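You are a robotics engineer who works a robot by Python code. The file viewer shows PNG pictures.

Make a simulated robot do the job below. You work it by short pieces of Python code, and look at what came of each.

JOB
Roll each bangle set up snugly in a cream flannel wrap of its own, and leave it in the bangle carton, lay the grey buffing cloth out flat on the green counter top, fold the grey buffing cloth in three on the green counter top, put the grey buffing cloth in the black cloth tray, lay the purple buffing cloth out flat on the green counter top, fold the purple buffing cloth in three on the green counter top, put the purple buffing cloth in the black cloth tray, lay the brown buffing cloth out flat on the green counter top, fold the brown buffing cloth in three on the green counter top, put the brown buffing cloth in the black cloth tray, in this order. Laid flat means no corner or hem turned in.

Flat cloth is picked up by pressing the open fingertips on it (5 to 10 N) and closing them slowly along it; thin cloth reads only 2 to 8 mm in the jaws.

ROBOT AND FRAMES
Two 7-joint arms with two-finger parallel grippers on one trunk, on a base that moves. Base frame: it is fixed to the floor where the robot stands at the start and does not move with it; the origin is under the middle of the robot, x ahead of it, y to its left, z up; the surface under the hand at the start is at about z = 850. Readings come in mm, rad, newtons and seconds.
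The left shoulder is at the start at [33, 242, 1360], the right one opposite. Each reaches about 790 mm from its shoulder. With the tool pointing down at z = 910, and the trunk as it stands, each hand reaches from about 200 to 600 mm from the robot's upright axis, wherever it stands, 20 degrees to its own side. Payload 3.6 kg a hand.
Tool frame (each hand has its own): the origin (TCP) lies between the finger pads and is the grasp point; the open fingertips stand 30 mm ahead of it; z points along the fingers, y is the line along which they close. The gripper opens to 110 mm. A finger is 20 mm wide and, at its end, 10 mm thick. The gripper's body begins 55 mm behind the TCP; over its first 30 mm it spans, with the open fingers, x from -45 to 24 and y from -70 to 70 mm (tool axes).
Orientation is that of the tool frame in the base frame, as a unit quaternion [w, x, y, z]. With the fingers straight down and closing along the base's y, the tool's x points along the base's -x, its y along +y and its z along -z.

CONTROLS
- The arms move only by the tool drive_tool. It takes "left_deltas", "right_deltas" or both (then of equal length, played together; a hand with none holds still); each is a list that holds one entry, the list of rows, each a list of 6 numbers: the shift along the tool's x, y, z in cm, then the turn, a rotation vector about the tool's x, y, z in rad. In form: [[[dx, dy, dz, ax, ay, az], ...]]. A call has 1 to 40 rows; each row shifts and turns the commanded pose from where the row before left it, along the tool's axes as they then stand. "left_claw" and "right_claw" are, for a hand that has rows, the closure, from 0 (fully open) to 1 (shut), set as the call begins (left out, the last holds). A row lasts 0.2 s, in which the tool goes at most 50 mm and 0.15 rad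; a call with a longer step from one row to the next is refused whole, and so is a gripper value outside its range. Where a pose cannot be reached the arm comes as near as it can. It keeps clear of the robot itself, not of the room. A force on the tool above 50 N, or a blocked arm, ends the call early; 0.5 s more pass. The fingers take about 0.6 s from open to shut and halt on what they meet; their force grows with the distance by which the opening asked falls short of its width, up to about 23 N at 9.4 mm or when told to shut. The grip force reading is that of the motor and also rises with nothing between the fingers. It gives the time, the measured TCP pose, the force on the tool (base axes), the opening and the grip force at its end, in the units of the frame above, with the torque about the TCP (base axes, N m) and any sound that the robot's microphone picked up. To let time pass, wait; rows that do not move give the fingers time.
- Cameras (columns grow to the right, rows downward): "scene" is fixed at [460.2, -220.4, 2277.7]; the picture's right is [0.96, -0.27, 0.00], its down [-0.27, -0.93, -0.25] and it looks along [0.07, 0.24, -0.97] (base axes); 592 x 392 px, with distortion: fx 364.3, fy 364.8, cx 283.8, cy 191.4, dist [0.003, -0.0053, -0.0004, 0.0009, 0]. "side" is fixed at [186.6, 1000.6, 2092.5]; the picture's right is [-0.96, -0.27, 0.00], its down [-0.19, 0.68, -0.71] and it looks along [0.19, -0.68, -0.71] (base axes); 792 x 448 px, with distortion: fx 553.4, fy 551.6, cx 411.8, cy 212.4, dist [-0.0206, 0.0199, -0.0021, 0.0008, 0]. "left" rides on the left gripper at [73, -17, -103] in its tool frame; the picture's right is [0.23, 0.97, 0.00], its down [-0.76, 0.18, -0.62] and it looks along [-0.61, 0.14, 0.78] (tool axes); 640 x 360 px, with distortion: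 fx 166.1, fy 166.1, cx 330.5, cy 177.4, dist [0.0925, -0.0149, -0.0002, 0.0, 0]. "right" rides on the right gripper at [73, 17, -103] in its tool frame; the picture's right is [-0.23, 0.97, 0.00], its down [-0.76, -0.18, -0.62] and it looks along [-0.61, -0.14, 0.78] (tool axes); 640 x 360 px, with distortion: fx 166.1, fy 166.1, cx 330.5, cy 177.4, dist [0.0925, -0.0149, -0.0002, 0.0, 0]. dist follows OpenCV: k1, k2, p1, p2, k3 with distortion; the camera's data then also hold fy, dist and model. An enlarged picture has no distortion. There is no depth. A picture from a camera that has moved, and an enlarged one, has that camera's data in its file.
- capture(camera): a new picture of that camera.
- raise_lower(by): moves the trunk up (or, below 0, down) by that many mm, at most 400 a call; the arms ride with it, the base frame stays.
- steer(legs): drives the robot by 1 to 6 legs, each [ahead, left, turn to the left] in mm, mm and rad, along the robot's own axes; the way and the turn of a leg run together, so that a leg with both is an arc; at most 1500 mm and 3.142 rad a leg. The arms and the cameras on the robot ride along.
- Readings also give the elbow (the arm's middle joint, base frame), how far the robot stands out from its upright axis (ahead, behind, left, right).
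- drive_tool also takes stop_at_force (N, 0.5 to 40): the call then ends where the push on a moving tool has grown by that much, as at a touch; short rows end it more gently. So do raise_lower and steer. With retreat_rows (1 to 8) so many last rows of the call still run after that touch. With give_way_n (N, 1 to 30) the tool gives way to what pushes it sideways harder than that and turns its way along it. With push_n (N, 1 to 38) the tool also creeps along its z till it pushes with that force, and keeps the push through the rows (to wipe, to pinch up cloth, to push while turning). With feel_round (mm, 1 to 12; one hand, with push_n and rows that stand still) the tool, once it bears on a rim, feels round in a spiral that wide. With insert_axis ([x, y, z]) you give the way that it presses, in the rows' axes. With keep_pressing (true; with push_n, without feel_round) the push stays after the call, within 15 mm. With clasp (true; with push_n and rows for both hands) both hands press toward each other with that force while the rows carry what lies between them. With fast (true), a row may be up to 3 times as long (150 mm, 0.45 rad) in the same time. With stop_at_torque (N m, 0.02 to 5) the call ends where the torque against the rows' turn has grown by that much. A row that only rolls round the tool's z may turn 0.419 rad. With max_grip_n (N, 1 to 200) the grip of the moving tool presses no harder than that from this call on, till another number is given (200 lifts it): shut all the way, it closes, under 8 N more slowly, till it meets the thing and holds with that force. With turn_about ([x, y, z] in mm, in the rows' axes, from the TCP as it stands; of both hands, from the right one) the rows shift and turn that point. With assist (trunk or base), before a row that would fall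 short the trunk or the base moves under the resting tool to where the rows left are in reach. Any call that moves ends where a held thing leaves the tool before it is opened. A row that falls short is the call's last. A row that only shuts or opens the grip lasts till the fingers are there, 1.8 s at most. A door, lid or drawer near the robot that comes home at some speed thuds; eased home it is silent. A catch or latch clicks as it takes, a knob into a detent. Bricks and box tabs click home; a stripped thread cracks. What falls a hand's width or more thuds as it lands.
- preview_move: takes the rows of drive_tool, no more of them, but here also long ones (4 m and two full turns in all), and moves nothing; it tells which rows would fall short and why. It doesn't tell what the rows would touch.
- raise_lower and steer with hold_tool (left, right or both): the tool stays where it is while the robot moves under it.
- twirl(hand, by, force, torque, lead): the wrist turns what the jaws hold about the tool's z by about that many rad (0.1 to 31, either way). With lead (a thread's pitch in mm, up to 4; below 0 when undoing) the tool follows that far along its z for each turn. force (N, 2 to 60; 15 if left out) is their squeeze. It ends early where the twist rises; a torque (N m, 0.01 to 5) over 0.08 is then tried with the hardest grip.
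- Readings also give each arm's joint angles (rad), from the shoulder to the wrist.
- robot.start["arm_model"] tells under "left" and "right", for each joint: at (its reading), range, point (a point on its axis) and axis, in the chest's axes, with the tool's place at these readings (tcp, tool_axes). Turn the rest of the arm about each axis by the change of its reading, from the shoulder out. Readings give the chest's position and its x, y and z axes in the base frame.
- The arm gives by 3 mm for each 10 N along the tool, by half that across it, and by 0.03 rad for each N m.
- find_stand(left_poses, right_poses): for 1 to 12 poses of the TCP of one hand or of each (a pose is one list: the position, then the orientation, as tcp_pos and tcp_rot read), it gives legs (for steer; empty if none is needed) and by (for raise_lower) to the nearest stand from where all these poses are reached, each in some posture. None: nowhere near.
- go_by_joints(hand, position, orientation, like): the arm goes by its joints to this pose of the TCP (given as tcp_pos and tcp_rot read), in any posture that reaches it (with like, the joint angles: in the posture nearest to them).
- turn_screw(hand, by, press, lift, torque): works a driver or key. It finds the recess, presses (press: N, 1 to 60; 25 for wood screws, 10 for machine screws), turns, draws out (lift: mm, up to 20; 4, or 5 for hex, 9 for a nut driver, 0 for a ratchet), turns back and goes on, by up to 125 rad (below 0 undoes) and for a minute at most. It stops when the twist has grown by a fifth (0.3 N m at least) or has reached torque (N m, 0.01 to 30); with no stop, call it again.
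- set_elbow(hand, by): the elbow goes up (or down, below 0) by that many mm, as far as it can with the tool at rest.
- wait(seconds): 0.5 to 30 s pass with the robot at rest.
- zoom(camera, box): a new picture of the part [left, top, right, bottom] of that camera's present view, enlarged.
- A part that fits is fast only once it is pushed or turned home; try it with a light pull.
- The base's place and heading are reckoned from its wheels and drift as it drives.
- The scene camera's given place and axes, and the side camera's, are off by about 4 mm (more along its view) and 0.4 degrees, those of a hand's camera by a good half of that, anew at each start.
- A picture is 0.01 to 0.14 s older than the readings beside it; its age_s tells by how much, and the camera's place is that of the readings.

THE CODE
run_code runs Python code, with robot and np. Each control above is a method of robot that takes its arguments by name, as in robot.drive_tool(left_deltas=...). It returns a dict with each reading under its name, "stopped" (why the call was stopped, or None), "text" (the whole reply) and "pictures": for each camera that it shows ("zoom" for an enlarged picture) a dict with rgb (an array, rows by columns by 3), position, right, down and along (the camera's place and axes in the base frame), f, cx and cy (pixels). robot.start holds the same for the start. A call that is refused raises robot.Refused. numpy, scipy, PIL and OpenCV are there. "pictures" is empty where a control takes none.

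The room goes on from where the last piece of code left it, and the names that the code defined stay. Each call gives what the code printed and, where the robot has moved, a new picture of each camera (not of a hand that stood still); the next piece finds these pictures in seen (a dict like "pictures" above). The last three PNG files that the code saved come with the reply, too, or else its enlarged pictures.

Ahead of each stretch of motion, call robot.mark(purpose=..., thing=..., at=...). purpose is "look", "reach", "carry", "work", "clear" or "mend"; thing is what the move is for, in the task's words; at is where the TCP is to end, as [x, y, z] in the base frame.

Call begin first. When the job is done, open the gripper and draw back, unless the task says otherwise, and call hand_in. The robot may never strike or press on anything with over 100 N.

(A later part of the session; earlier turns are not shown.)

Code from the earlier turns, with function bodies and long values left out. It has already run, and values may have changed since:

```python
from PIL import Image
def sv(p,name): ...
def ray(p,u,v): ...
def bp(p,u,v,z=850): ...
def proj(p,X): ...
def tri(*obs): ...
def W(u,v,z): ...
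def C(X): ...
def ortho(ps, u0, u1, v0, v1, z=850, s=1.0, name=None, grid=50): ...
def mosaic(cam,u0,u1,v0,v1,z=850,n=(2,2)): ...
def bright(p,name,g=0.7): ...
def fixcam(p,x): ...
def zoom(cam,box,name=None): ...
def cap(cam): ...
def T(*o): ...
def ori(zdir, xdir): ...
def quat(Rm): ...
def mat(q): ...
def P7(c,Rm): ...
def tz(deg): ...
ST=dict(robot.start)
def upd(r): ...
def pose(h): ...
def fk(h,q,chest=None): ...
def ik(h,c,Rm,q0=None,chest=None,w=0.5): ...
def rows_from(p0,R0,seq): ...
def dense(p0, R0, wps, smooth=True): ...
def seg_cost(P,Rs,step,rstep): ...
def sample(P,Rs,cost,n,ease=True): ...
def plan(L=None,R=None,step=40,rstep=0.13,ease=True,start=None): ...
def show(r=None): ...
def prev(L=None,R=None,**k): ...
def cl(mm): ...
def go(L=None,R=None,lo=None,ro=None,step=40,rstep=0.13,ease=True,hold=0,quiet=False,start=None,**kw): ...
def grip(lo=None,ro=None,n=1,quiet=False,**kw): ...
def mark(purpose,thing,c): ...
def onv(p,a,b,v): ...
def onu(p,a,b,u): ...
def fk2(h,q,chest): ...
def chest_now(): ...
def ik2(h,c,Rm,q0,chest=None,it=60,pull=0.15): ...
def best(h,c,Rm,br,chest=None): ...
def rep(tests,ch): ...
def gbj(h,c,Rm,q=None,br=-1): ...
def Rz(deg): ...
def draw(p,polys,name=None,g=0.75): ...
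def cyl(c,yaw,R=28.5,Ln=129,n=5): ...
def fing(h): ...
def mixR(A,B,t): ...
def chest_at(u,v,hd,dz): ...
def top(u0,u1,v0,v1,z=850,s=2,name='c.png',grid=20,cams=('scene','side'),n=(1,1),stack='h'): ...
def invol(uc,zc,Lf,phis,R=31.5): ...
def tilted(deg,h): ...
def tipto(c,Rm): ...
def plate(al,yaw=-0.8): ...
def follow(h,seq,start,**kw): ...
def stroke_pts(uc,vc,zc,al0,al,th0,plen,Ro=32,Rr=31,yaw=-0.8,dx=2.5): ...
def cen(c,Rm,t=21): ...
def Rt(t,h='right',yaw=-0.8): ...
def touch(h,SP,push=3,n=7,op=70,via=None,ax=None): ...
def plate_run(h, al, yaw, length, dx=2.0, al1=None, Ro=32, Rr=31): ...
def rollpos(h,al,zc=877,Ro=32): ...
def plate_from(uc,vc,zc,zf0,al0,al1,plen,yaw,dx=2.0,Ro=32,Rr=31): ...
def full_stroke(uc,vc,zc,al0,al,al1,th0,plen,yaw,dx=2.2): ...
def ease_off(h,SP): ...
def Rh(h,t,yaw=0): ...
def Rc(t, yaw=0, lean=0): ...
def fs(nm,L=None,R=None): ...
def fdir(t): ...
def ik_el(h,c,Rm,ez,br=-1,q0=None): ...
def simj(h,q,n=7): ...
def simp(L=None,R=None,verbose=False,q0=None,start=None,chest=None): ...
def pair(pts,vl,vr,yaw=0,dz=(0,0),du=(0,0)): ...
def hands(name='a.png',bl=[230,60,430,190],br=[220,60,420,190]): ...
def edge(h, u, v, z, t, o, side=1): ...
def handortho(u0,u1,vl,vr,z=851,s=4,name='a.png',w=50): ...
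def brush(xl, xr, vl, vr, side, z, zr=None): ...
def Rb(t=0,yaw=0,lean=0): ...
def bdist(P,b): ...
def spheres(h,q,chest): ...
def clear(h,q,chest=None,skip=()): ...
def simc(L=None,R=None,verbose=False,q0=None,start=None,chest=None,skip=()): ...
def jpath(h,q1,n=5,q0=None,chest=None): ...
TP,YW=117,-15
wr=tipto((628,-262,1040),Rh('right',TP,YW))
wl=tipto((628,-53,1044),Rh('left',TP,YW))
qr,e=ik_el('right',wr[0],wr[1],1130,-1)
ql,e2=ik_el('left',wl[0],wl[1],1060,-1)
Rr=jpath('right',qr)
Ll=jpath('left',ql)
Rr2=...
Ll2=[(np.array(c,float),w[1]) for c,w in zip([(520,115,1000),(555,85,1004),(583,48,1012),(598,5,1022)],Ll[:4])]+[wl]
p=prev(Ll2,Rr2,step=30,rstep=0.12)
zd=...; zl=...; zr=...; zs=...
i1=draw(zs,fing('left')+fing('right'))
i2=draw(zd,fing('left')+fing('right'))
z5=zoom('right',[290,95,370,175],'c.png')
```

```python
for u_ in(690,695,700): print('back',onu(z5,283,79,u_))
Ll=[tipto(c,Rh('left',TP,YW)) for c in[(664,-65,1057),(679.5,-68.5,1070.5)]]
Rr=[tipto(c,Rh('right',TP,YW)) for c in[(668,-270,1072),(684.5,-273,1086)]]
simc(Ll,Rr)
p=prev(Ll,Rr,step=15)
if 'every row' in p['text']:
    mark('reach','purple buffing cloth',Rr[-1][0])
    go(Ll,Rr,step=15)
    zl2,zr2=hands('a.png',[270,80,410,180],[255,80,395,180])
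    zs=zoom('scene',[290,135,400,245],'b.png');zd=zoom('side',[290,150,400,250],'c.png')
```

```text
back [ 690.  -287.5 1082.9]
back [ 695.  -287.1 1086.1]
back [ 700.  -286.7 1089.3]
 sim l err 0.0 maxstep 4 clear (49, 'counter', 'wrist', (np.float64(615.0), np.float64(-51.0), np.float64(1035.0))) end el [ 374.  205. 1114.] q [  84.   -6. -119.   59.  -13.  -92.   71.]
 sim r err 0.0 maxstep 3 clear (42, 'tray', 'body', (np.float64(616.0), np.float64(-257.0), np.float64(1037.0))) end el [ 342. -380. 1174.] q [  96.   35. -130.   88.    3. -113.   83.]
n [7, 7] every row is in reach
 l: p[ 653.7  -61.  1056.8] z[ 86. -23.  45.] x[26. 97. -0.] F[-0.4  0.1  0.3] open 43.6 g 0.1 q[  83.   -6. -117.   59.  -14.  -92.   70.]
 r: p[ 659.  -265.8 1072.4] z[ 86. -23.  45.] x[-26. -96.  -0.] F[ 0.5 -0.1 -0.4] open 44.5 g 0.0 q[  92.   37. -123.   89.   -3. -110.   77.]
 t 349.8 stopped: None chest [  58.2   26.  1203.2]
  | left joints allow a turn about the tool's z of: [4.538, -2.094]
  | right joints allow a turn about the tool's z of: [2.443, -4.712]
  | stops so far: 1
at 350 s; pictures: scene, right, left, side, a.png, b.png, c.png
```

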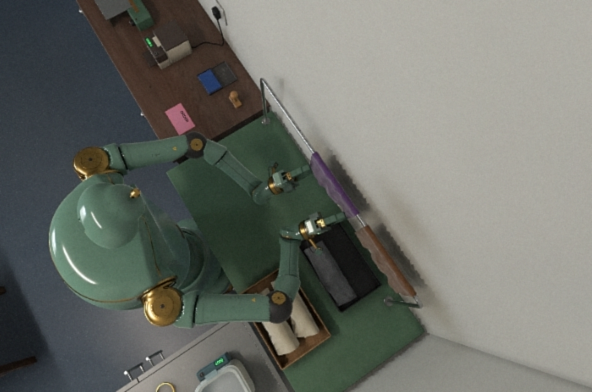

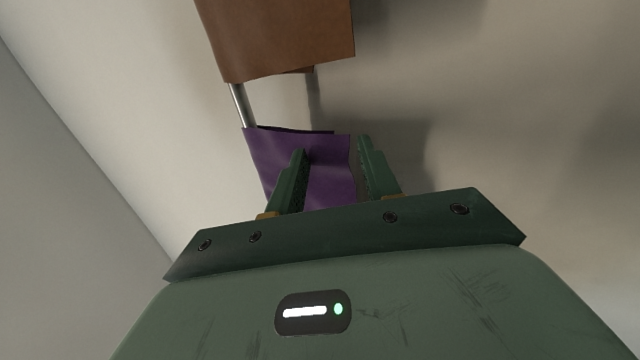

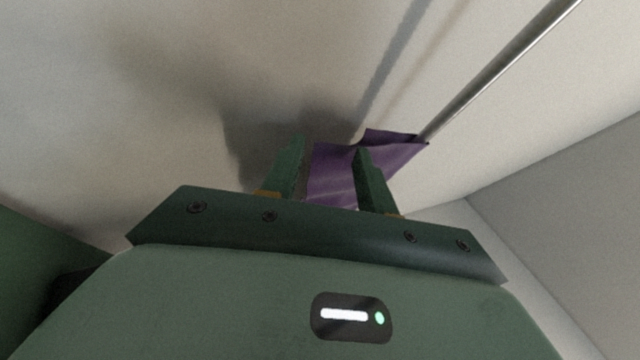

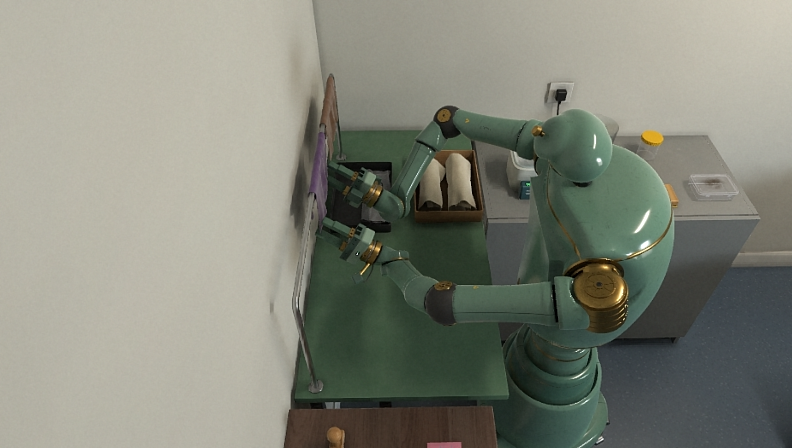

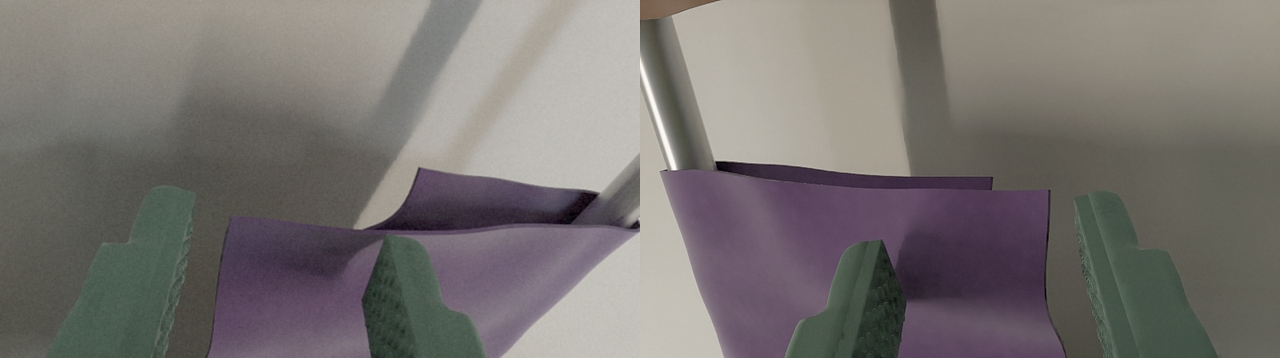

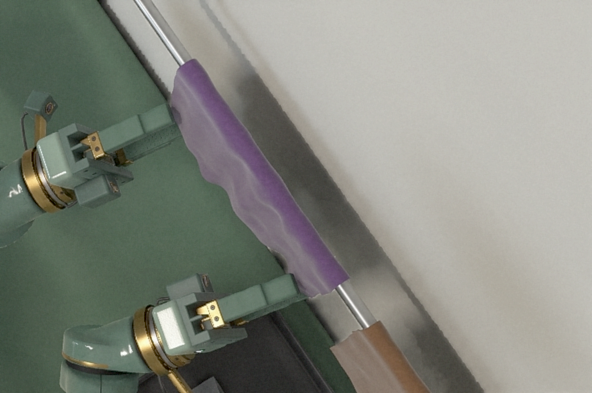

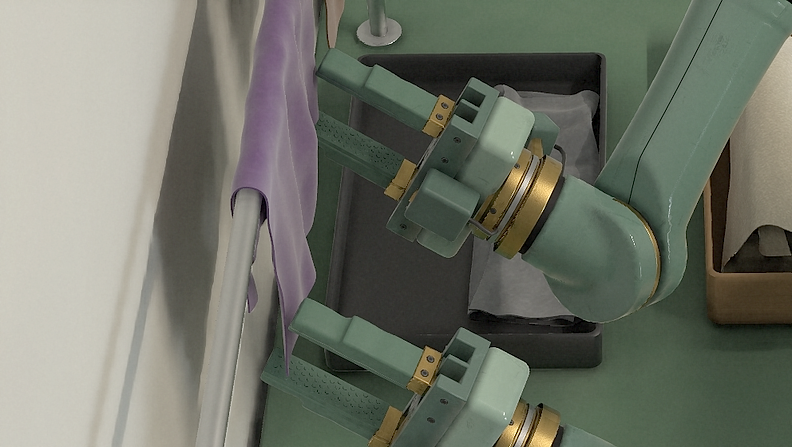

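```python
for h,o in(('left',((zl,279,153),(zl2,231,216))),('right',((zr,353,143),(zr2,409,190))),('right',((z5,283,79),(zr2,352,177)))):
    X,r_=T(*o);p_,Rm=pose(h);A=np.array([C(Rm[:,i]) for i in range(3)]).T
    print(h,X,r_,'tool',np.round(A.T@(X-p_),1))
```

```text
left [ 698.3  -73.9 1064.9] [0.7, 0.7] tool [ -1.1 -13.7  45. ]
right [ 675.7 -287.6 1063.6] [2.0, 2.0] tool [16.6 17.8 15.5]
right [ 701.4 -286.8 1089.8] [0.4, 0.4] tool [ 9.1  5.5 49.3]
at 350 s; pictures: none, as the robot has not moved
```

```python
grip(lo=0,ro=0,n=2,max_grip_n=22)
zl3,zr3=hands('a.png',[270,80,410,180],[255,80,395,180])
zd=zoom('side',[290,150,400,250],'c.png')
def pair2(pts,vl,vr):
    L=[];R=[]
    for u,z,t,yaw,dl,dr,dzr in pts:
        L.append(tipto((u,vl+dl,z),Rh('left',t,yaw)));R.append(tipto((u+dzr*0.3,vr+dr,z+dzr),Rh('right',t,yaw)))
    return L,R
P1=[(640,1092,110,-14,1,-2,10),(595,1128,95,-12,4,-3,5),(560,1180,76,-9,20,10,0),(525,1230,66,-6,50,40,0),(490,1275,58,-3,90,80,0),(455,1305,54,0,140,131,0)]
L,R=pair2(P1,-68.5,-273)
res=simc(L,R,verbose=True)
```

```text
l: p[ 653.3  -60.9 1057.3] z[ 86. -23.  45.] x[26. 97.  0.] F[-0.6  0.1  0.3] open 2.0 g 23.1 q[  83.   -6. -117.   60.  -14.  -92.   70.]
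 r: p[ 659.3 -266.4 1072.8] z[ 86. -23.  46.] x[-25. -97.   0.] F[ 0.5 -0.3 -0.4] open 2.0 g 22.5 q[  92.   38. -123.   88.   -3. -110.   78.]
 t 351.6 stopped: None chest [  58.2   25.9 1203.2]
  | left joints allow a turn about the tool's z of: [4.538, -2.094]
  | right joints allow a turn about the tool's z of: [2.443, -4.712]
  | stops so far: 1
   l [ 633.  -61. 1070.] [  86.   -2. -115.   71.   -9.  -94.   64.] 0 el [ 381.  227. 1125.] (94, 'counter', 'wrist')
   l [ 613.  -61. 1082.] [  87.    1. -112.   81.   -4.  -97.   58.] 0 el [ 384.  242. 1134.] (117, 'counter', 'wrist')
   l [ 596.  -60. 1098.] [  89.    3. -108.   90.    3.  -99.   52.] 0 el [ 387.  254. 1145.] (150, 'counter', 'wrist')
   l [ 579.  -59. 1113.] [  90.    5. -104.   97.   12. -102.   46.] 0 el [ 389.  263. 1154.] (159, 'rail', 'body')
   l [ 563.  -57. 1130.] [  91.    6.  -99.  103.   21. -105.   41.] 0 el [ 390.  268. 1161.] (169, 'rail', 'body')
   l [ 554.  -53. 1147.] [  92.    6.  -93.  106.   30. -109.   37.] 0 el [ 391.  271. 1168.] (174, 'rail', 'body')
   l [ 544.  -49. 1165.] [  93.    6.  -88.  109.   40. -113.   34.] 0 el [ 391.  271. 1174.] (182, 'rail', 'body')
   l [ 534.  -45. 1183.] [  93.    6.  -82.  110.   51. -119.   33.] 0 el [ 392.  268. 1180.] (191, 'rail', 'body')
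   l [ 523.  -37. 1201.] [  93.    5.  -76.  111.   60. -127.   33.] 0 el [ 392.  266. 1185.] (204, 'rail', 'body')
   l [ 512.  -27. 1220.] [  94.    5.  -71.  113.   70. -135.   36.] 0 el [ 392.  263. 1192.] (220, 'rail', 'body')
   l [ 500.  -18. 1238.] [  96.    4.  -67.  113.   82. -144.   42.] 0 el [ 393.  261. 1204.] (232, 'rail', 'upper')
   l [ 489.   -5. 1255.] [ 100.    5.  -65.  114.   95. -151.   49.] 0 el [ 392.  267. 1226.] (234, 'rail', 'upper')
   l [ 478.    8. 1272.] [ 106.    7.  -65.  114.  107. -153.   55.] 0 el [ 387.  278. 1257.] (243, 'rail', 'upper')
   l [ 466.   21. 1288.] [ 112.   10.  -66.  114.  116. -152.   57.] 0 el [ 379.  291. 1289.] (260, 'rail', 'upper')
   l [ 455.   37. 1300.] [ 117.   13.  -66.  115.  122. -151.   59.] 0 el [ 369.  308. 1312.] (279, 'rail', 'upper')
   l [ 443.   54. 1311.] [ 121.   16.  -67.  116.  128. -150.   61.] 0 el [ 358.  324. 1332.] (299, 'rail', 'upper')
   l [ 431.   72. 1323.] [ 125.   19.  -67.  117.  133. -149.   61.] 0 el [ 346.  340. 1349.] (320, 'desk', 'upper')
 sim l err 0.0 maxstep 13 clear (94, 'counter', 'wrist', (np.float64(633.0), np.float64(-61.0), np.float64(1070.0))) end el [ 346.  340. 1349.] q [ 125.   19.  -67.  117.  133. -149.   61.]
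   r [ 637. -267. 1082.] [  95.   42. -124.   98.   -1. -110.   74.] 0 el [ 321. -409. 1174.] (79, 'carton', 'wrist')
   r [ 616. -268. 1092.] [  98.   46. -124.  107.    1. -110.   70.] 0 el [ 308. -426. 1186.] (88, 'rolls', 'wrist')
   r [ 598. -269. 1106.] [ 103.   50. -125.  115.    5. -107.   65.] 0 el [ 292. -442. 1204.] (110, 'rolls', 'wrist')
   r [ 581. -269. 1120.] [ 108.   54. -125.  122.   10. -104.   59.] 0 el [ 275. -457. 1220.] (131, 'rolls', 'body')
   r [ 565. -269. 1134.] [ 113.   58. -125.  129.   17. -100.   54.] 0 el [ 259. -468. 1235.] (144, 'rolls', 'body')
   r [ 555. -266. 1151.] [ 119.   60. -124.  132.   25.  -96.   48.] 0 el [ 245. -475. 1249.] (167, 'rolls', 'body')
   r [ 544. -263. 1167.] [ 124.   62. -122.  135.   35.  -93.   41.] 0 el [ 233. -480. 1263.] (178, 'rail', 'body')
   r [ 534. -259. 1183.] [ 130.   63. -121.  137.   46.  -91.   35.] 0 el [ 221. -483. 1276.] (188, 'rail', 'body')
   r [ 523. -251. 1201.] [ 135.   63. -119.  138.   56.  -90.   31.] 0 el [ 215. -483. 1289.] (202, 'rail', 'body')
   r [ 512. -242. 1220.] [ 139.   62. -116.  138.   66.  -91.   28.] 0 el [ 210. -480. 1304.] (218, 'rail', 'body')
   r [ 500. -232. 1238.] [ 143.   61. -114.  137.   77.  -91.   25.] 0 el [ 205. -476. 1319.] (234, 'rail', 'body')
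   r [ 489. -220. 1255.] [ 147.   59. -112.  136.   86.  -92.   23.] 0 el [ 203. -469. 1335.] (251, 'rail', 'body')
   r [ 478. -207. 1272.] [ 151.   56. -111.  134.   94.  -92.   22.] 0 el [ 200. -461. 1351.] (268, 'rail', 'body')
   r [ 466. -194. 1288.] [ 154.   54. -109.  132.  102.  -93.   20.] 0 el [ 197. -453. 1366.] (284, 'rail', 'body')
   r [ 455. -177. 1300.] [ 156.   51. -108.  131.  108.  -94.   20.] 0 el [ 196. -442. 1382.] (289, 'rolls', 'upper')
   r [ 443. -159. 1311.] [ 158.   48. -106.  130.  113.  -94.   20.] 0 el [ 194. -430. 1397.] (289, 'rolls', 'upper')
   r [ 431. -142. 1323.] [ 160.   45. -105.  128.  118.  -95.   20.] 0 el [ 192. -418. 1411.] (289, 'rolls', 'upper')
 sim r err 0.0 maxstep 11 clear (79, 'carton', 'wrist', (np.float64(637.0), np.float64(-267.0), np.float64(1082.0))) end el [ 192. -418. 1411.] q [ 160.   45. -105.  128.  118.  -95.   20.]
at 352 s; pictures: scene, right, left, side, a.png, c.png
```

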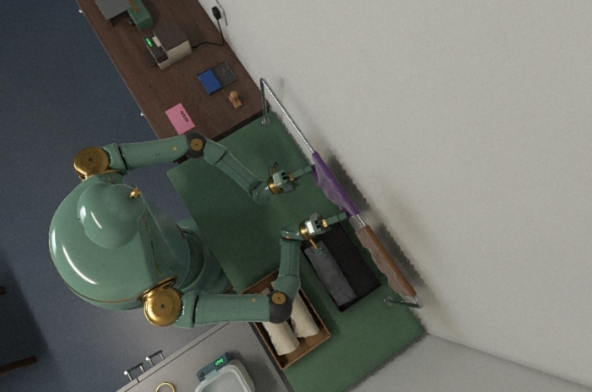

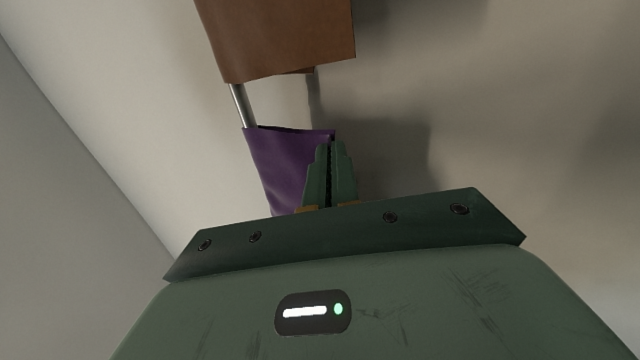

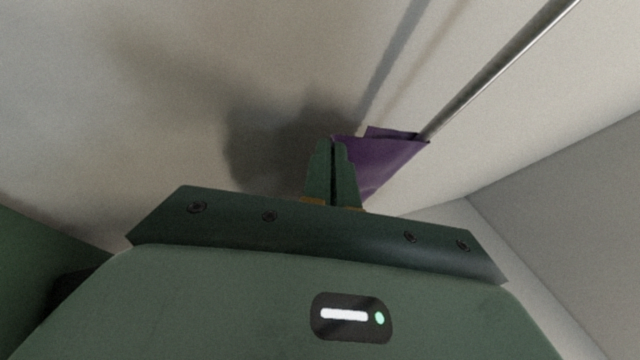

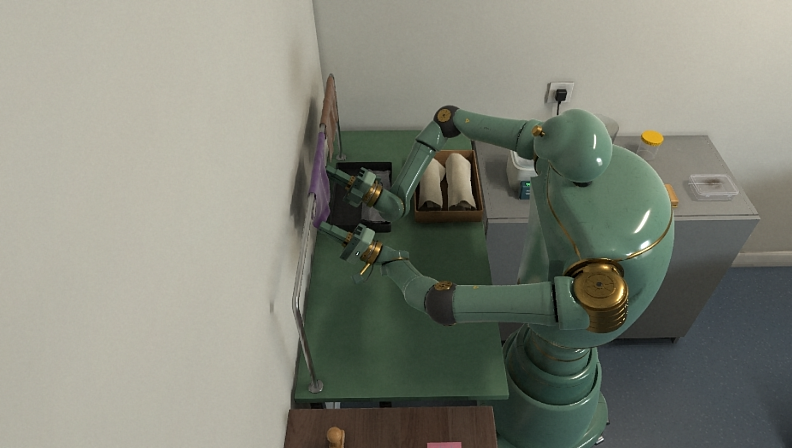

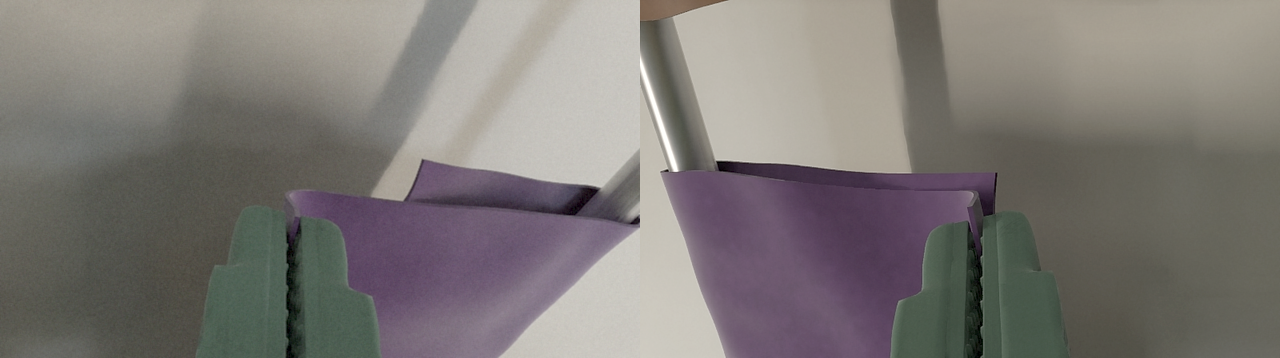

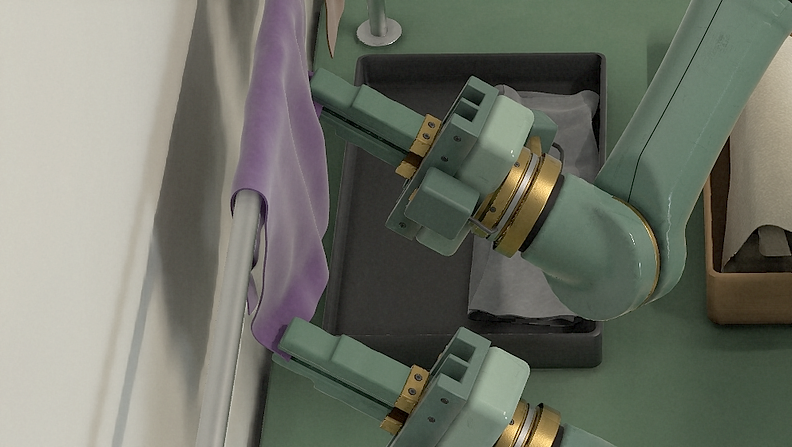

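```python
P1=[(640,1092,110,-14,1,-2,10),(595,1128,95,-12,4,-3,5),(560,1180,76,-9,20,10,0),(525,1230,66,-6,50,40,0),(490,1272,58,-3,90,80,0),(455,1295,54,0,140,131,0)]
L,R=pair2(P1,-68.5,-273)
p=prev(L,R,step=22,rstep=0.1)
if 'every row' in p['text']:
    mark('carry','purple buffing cloth',(331,117,890))
    go(L,R,step=22,rstep=0.1)
    hands('a.png',[130,20,530,260],[110,20,510,260])
    zd=zoom('side',[290,90,500,300],'c.png')
```

```text
n [19, 19] every row is in reach
 l: p[ 430.2   72.6 1311.1] z[ 81.  -0. -58.] x[  0. 100.  -0.] F[0.1 0.1 0.9] open 2.0 g 23.2 q[ 128.   21.  -72.  119.  128. -140.   56.]
 r: p[ 431.3 -140.5 1313.6] z[ 81.  -0. -59.] x[  -1. -100.   -0.] F[-0.1 -0.5 -0.3] open 2.0 g 23.2 q[ 153.   46.  -98.  129.  118. -101.   25.]
 t 356.0 stopped: None chest [  57.9   26.1 1202.9]
  | left joints allow a turn about the tool's z of: [4.189, -2.443]
  | right joints allow a turn about the tool's z of: [2.618, -4.014]
  | stops so far: 1
at 358 s; pictures: scene, right, left, side, a.png, c.png
```

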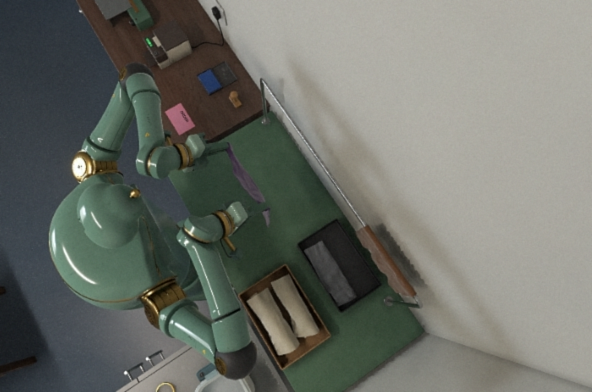

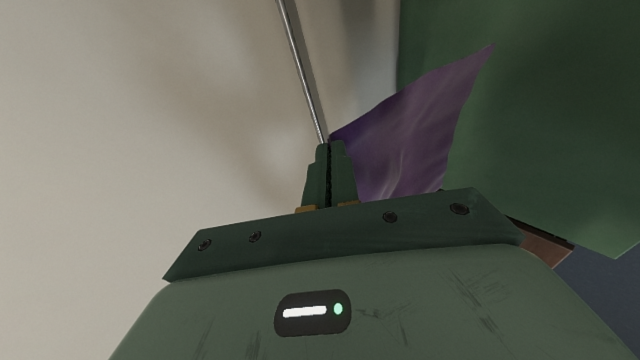

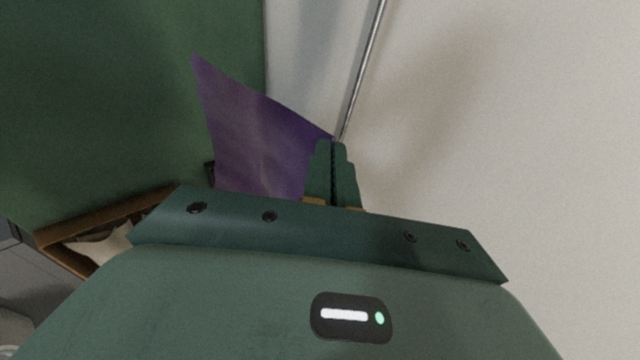

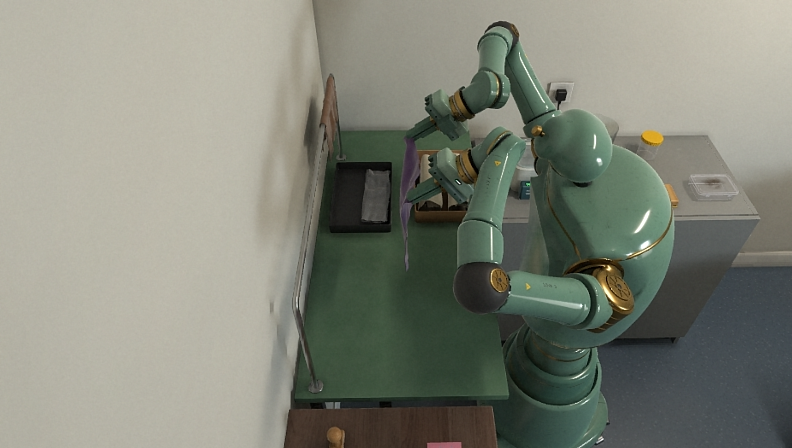

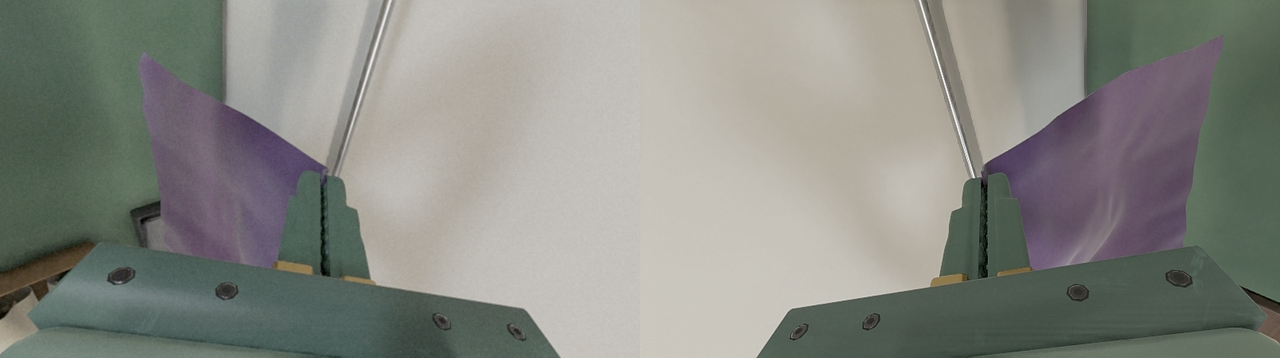

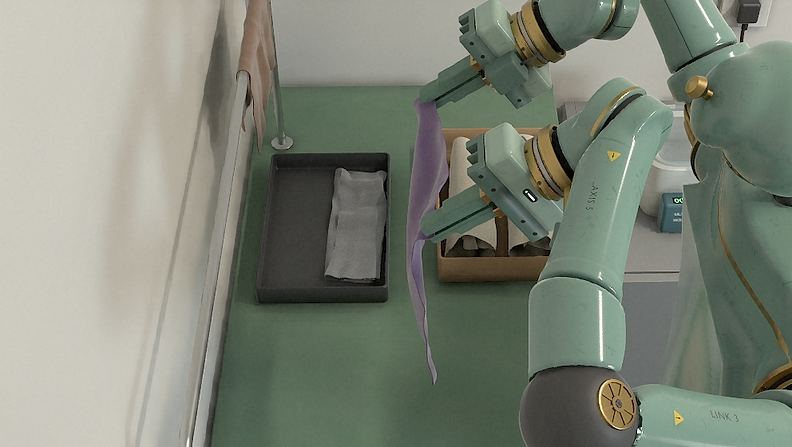

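```python
zl=zoom('left',[130,20,530,260]);zr=zoom('right',[110,20,510,260])
print(T((zl,144,53),(zd,433,383)),onu(zl,144,53,455),onu(zr,583,37,455),onu(zr,583,37,445))
L,R=pair([(540,1215,50,-20),(610,1140,46,-4),(645,1100,45),(640,1086,45),(605,1070,45),(570,1043,45),(500,975,44),(430,905,42),(385,874,35),(352,862,25)],117,-97)
res=simc(L,R)
prev(L,R,step=30);
```

```text
(array([ 455.1,  101.5, 1102.1]), [9.9, 9.9]) [ 455.    98.7 1120.4] [ 455.  -156.7 1019.5] [ 445.  -161.5 1048.5]
 sim l err 0.0 maxstep 8 clear (52, 'rail', 'body', (np.float64(620.0), np.float64(117.0), np.float64(1126.0))) end el [267. 396. 985.] q [  48.   30.  -78.  138.   77. -142.   53.]
 sim r err 0.0 maxstep 6 clear (52, 'rail', 'body', (np.float64(620.0), np.float64(-97.0), np.float64(1126.0))) end el [ 359. -346. 1171.] q [  95.   29. -124.  140.   69. -100.   63.]
n [23, 23] every row is in reach
at 360 s; pictures: scene, side, 686_zoom.png, 687_zoom.png
```

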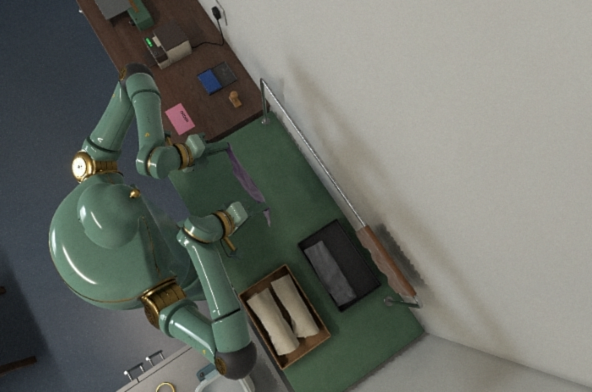

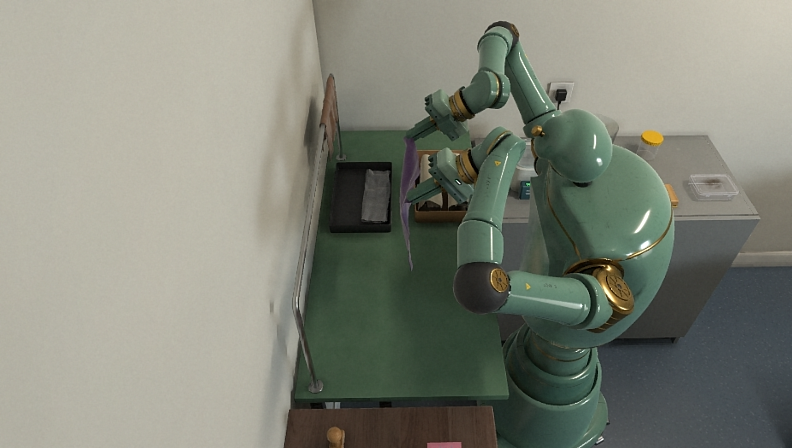

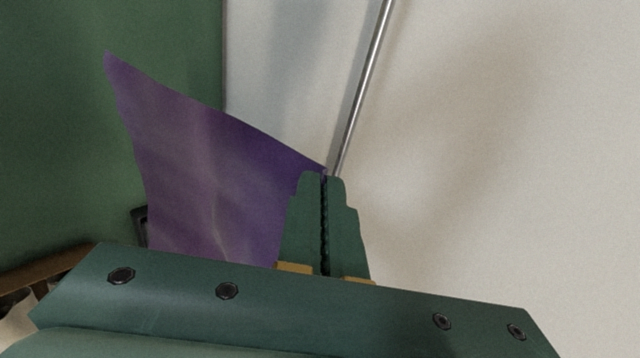

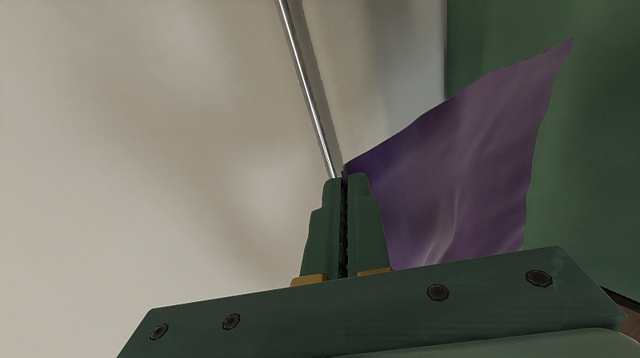

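```python
L,R=pair([(540,1215,50,-20),(610,1140,46,-4),(645,1104,45)],117,-97)
mark('carry','purple buffing cloth',(338,117,890))
go(L,R,step=25)
zl,zr=hands('a.png',[130,20,530,260],[110,20,510,260])
zd=zoom('side',[290,190,440,360],'c.png');zs=zoom('scene',[230,100,370,240],'b.png')
```

```text
l: p[ 623.9  117.6 1124.8] z[ 71.  -0. -70.] x[  1. 100.   0.] F[-0.2  0.1  0.8] open 2.0 g 22.8 q[  85.   23.  -63.   98.   76. -114.    8.]
 r: p[ 623.3  -96.7 1124.6] z[ 70.  -0. -71.] x[   0. -100.    0.] F[ 0.1 -0.7 -0.2] open 2.0 g 22.7 q[ 117.   30. -104.   99.   85.  -81.   10.]
 t 363.9 stopped: None chest [  58.2   26.2 1203.3]
  | left joints allow a turn about the tool's z of: [3.142, -3.665]
  | right joints allow a turn about the tool's z of: [2.793, -3.142]
  | stops so far: 1
at 365 s; pictures: scene, right, left, side, a.png, c.png, b.png
```

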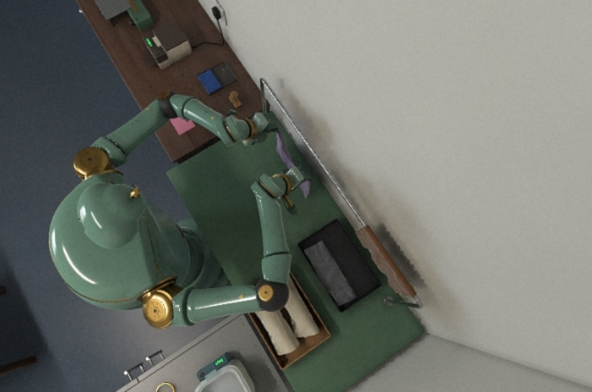

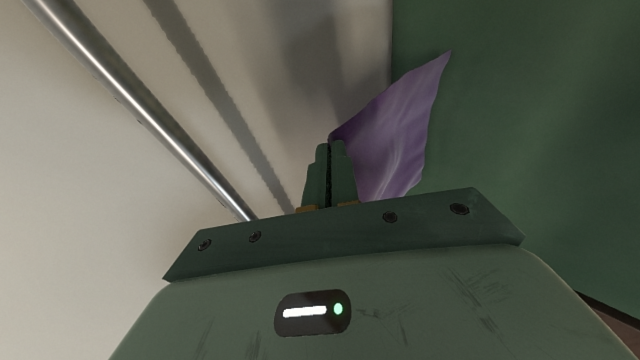

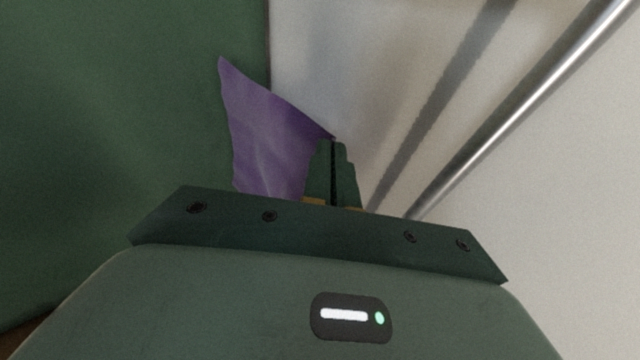

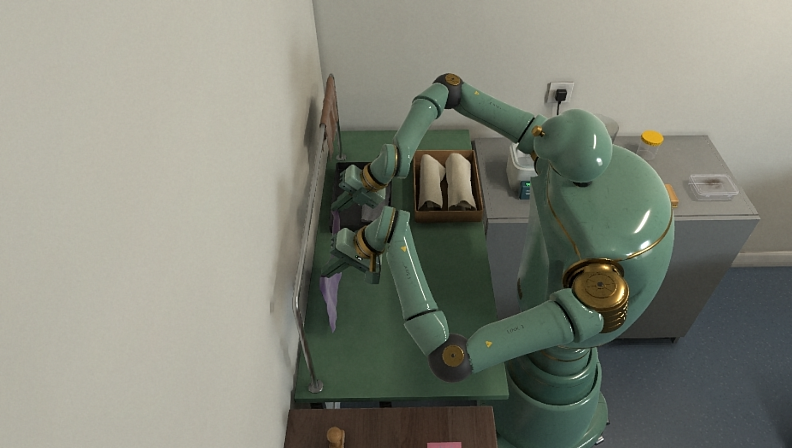

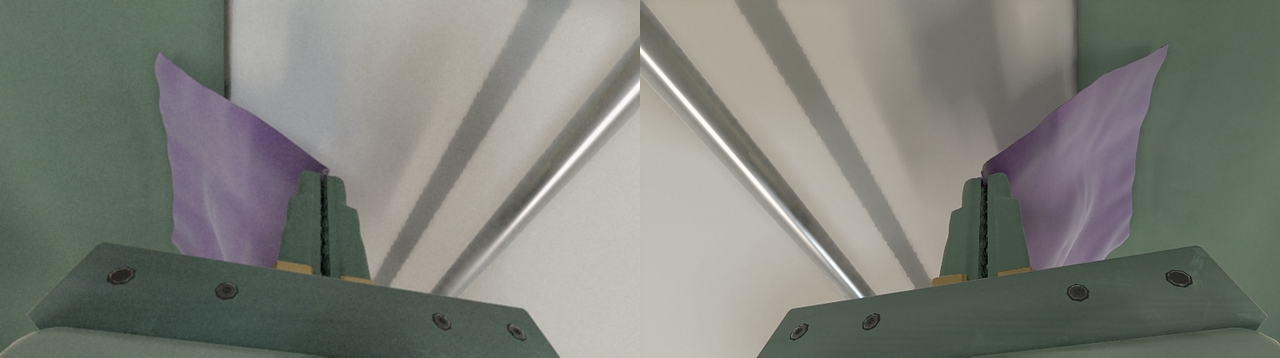

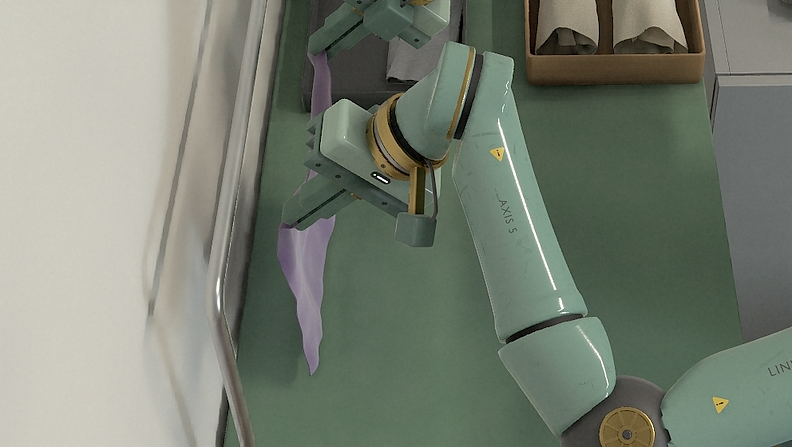

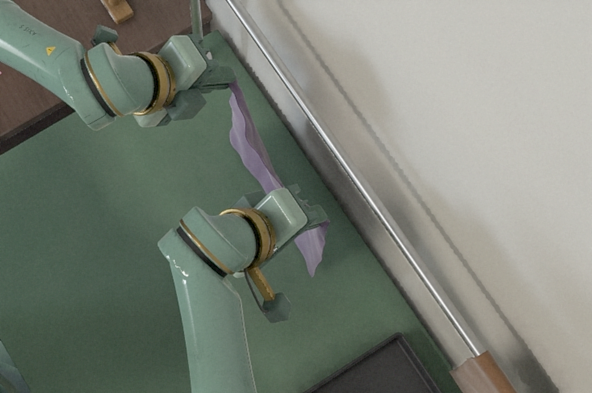

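```python
Xl,e1=T((zl,161,54),(zd,311,376));Xr,e2=T((zr,527,45),(zs,313,278));print(Xl,e1,Xr,e2)
zt=1104-(max(Xl[2],Xr[2])-851);print('touch at',zt)
```

```text
[651.2 135.4 877.8] [1.3, 1.3] [ 654.9 -103.7  790.6] [3.5, 3.5]
touch at 1077.2168277587393
at 365 s; pictures: none, as the robot has not moved
```

```python
L,R=pair([(641,1082,45),(605,1065,45),(570,1040,45),(500,970,44),(430,902,42),(385,872,34),(356,862,25)],117,-97)
simc(L,R)
mark('carry','purple buffing cloth',L[-1][0])
go(L,R,step=20)
top(280,680,-180,200,z=851,s=2.0)
hands('a.png',[280,60,520,220],[140,60,380,220])
```

```text
sim l err 0.0 maxstep 7 clear (51, 'rail', 'body', (np.float64(618.0), np.float64(117.0), np.float64(1102.0))) end el [ 287.  401. 1008.] q [  54.   31.  -84.  137.   77. -136.   54.]
 sim r err 0.0 maxstep 6 clear (51, 'rail', 'body', (np.float64(618.0), np.float64(-97.0), np.float64(1102.0))) end el [ 357. -349. 1169.] q [  94.   29. -123.  140.   69. -100.   62.]
 l: p[341.5 114.8 890.3] z[ 41.   0. -91.] x[ -1. 100.   0.] F[-0.2 -0.2  1. ] open 2.0 g 23.1 q[  54.   30.  -84.  137.   79. -138.   56.]
 r: p[343.9 -97.9 888.4] z[ 42.   0. -91.] x[   0. -100.   -0.] F[ 0.1 -0.5 -0.1] open 2.0 g 23.0 q[  94.   30. -122.  140.   69. -100.   61.]
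 t 370.2 stopped: None chest [  58.7   26.1 1202. ]
  | left joints allow a turn about the tool's z of: [4.189, -3.142]
  | right joints allow a turn about the tool's z of: [2.094, -4.363]
  | stops so far: 1
at 370 s; pictures: scene, right, left, side, c.png, a.png
```

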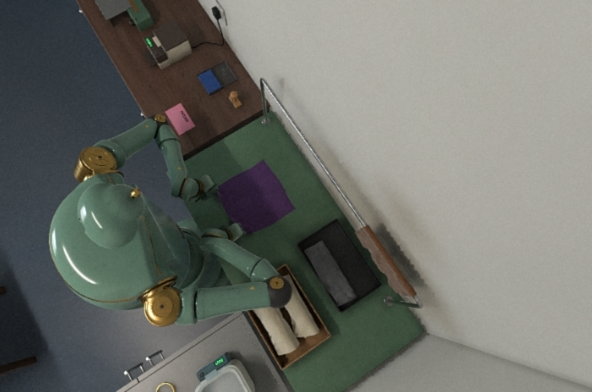

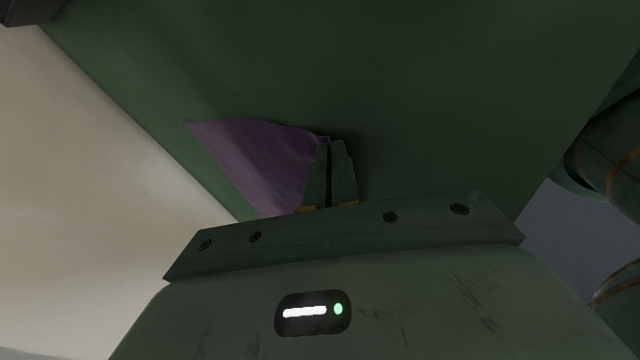

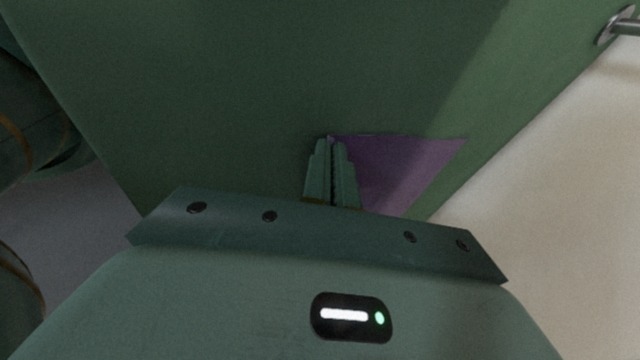

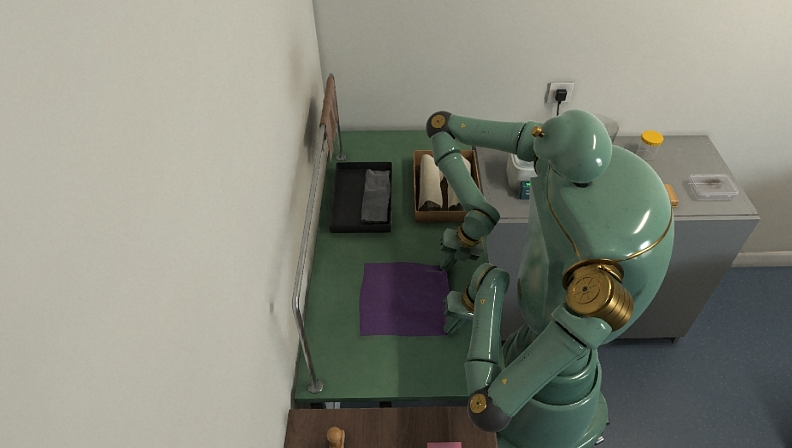

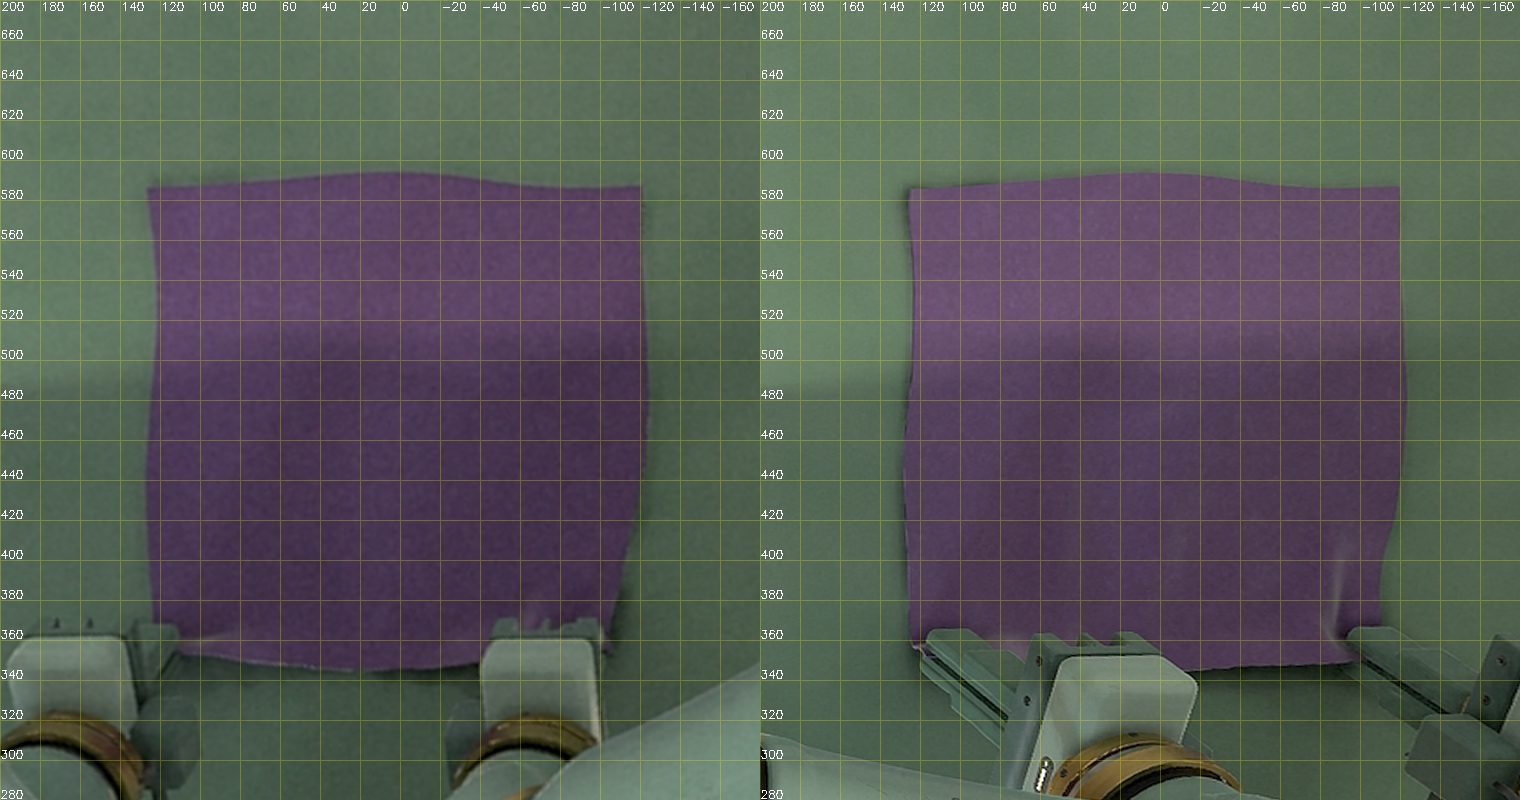

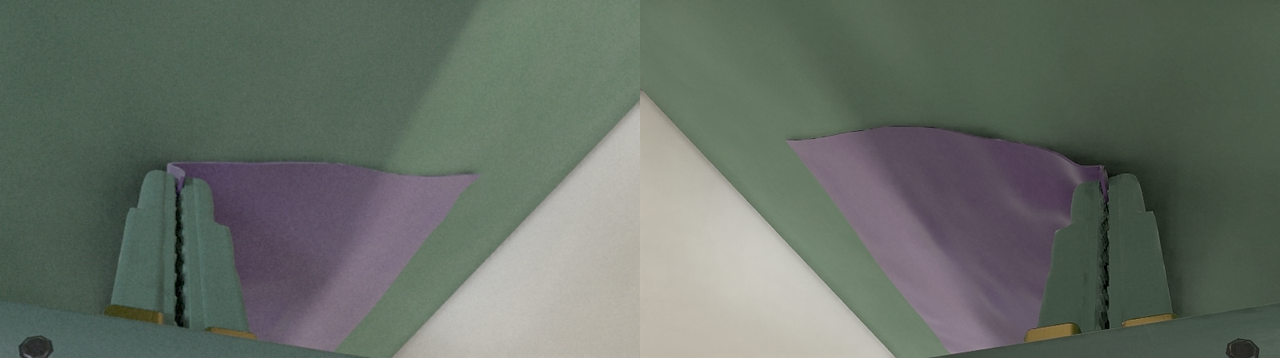

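```python
L,R=pair([(351,886,22),(365,925,12),(450,940,0)],116,-97)
mark('clear','purple buffing cloth',L[-1][0])
grip(lo=14,ro=14,n=2,quiet=True)
go(L,R,step=22)
top(280,640,-180,200,z=851,s=2.2)
handortho(320,610,110,-100,s=3,w=70)
zl,zr=hands('b.png',[210,50,450,185],[210,50,450,185])
```

```text
l: p[449.6 116.5 970.2] z[  -0.   -0. -100.] x[ -0. 100.  -0.] F[0.1 0.2 0.5] open 13.9 g 0.1 q[  72.   25.  -66.  108.  123. -138.   37.]
 r: p[450.2 -95.8 970.3] z[  -0.   -0. -100.] x[   0. -100.    0.] F[ 0.1 -0.3  0. ] open 13.9 g 0.0 q[ 105.   32. -107.  109.  119.  -91.   12.]
 t 373.3 stopped: None chest [  58.5   26.6 1203.4]
  | left joints allow a turn about the tool's z of: [3.84, -2.618]
  | right joints allow a turn about the tool's z of: [3.142, -3.84]
  | stops so far: 1
at 373 s; pictures: scene, right, left, side, c.png, a.png, b.png
```

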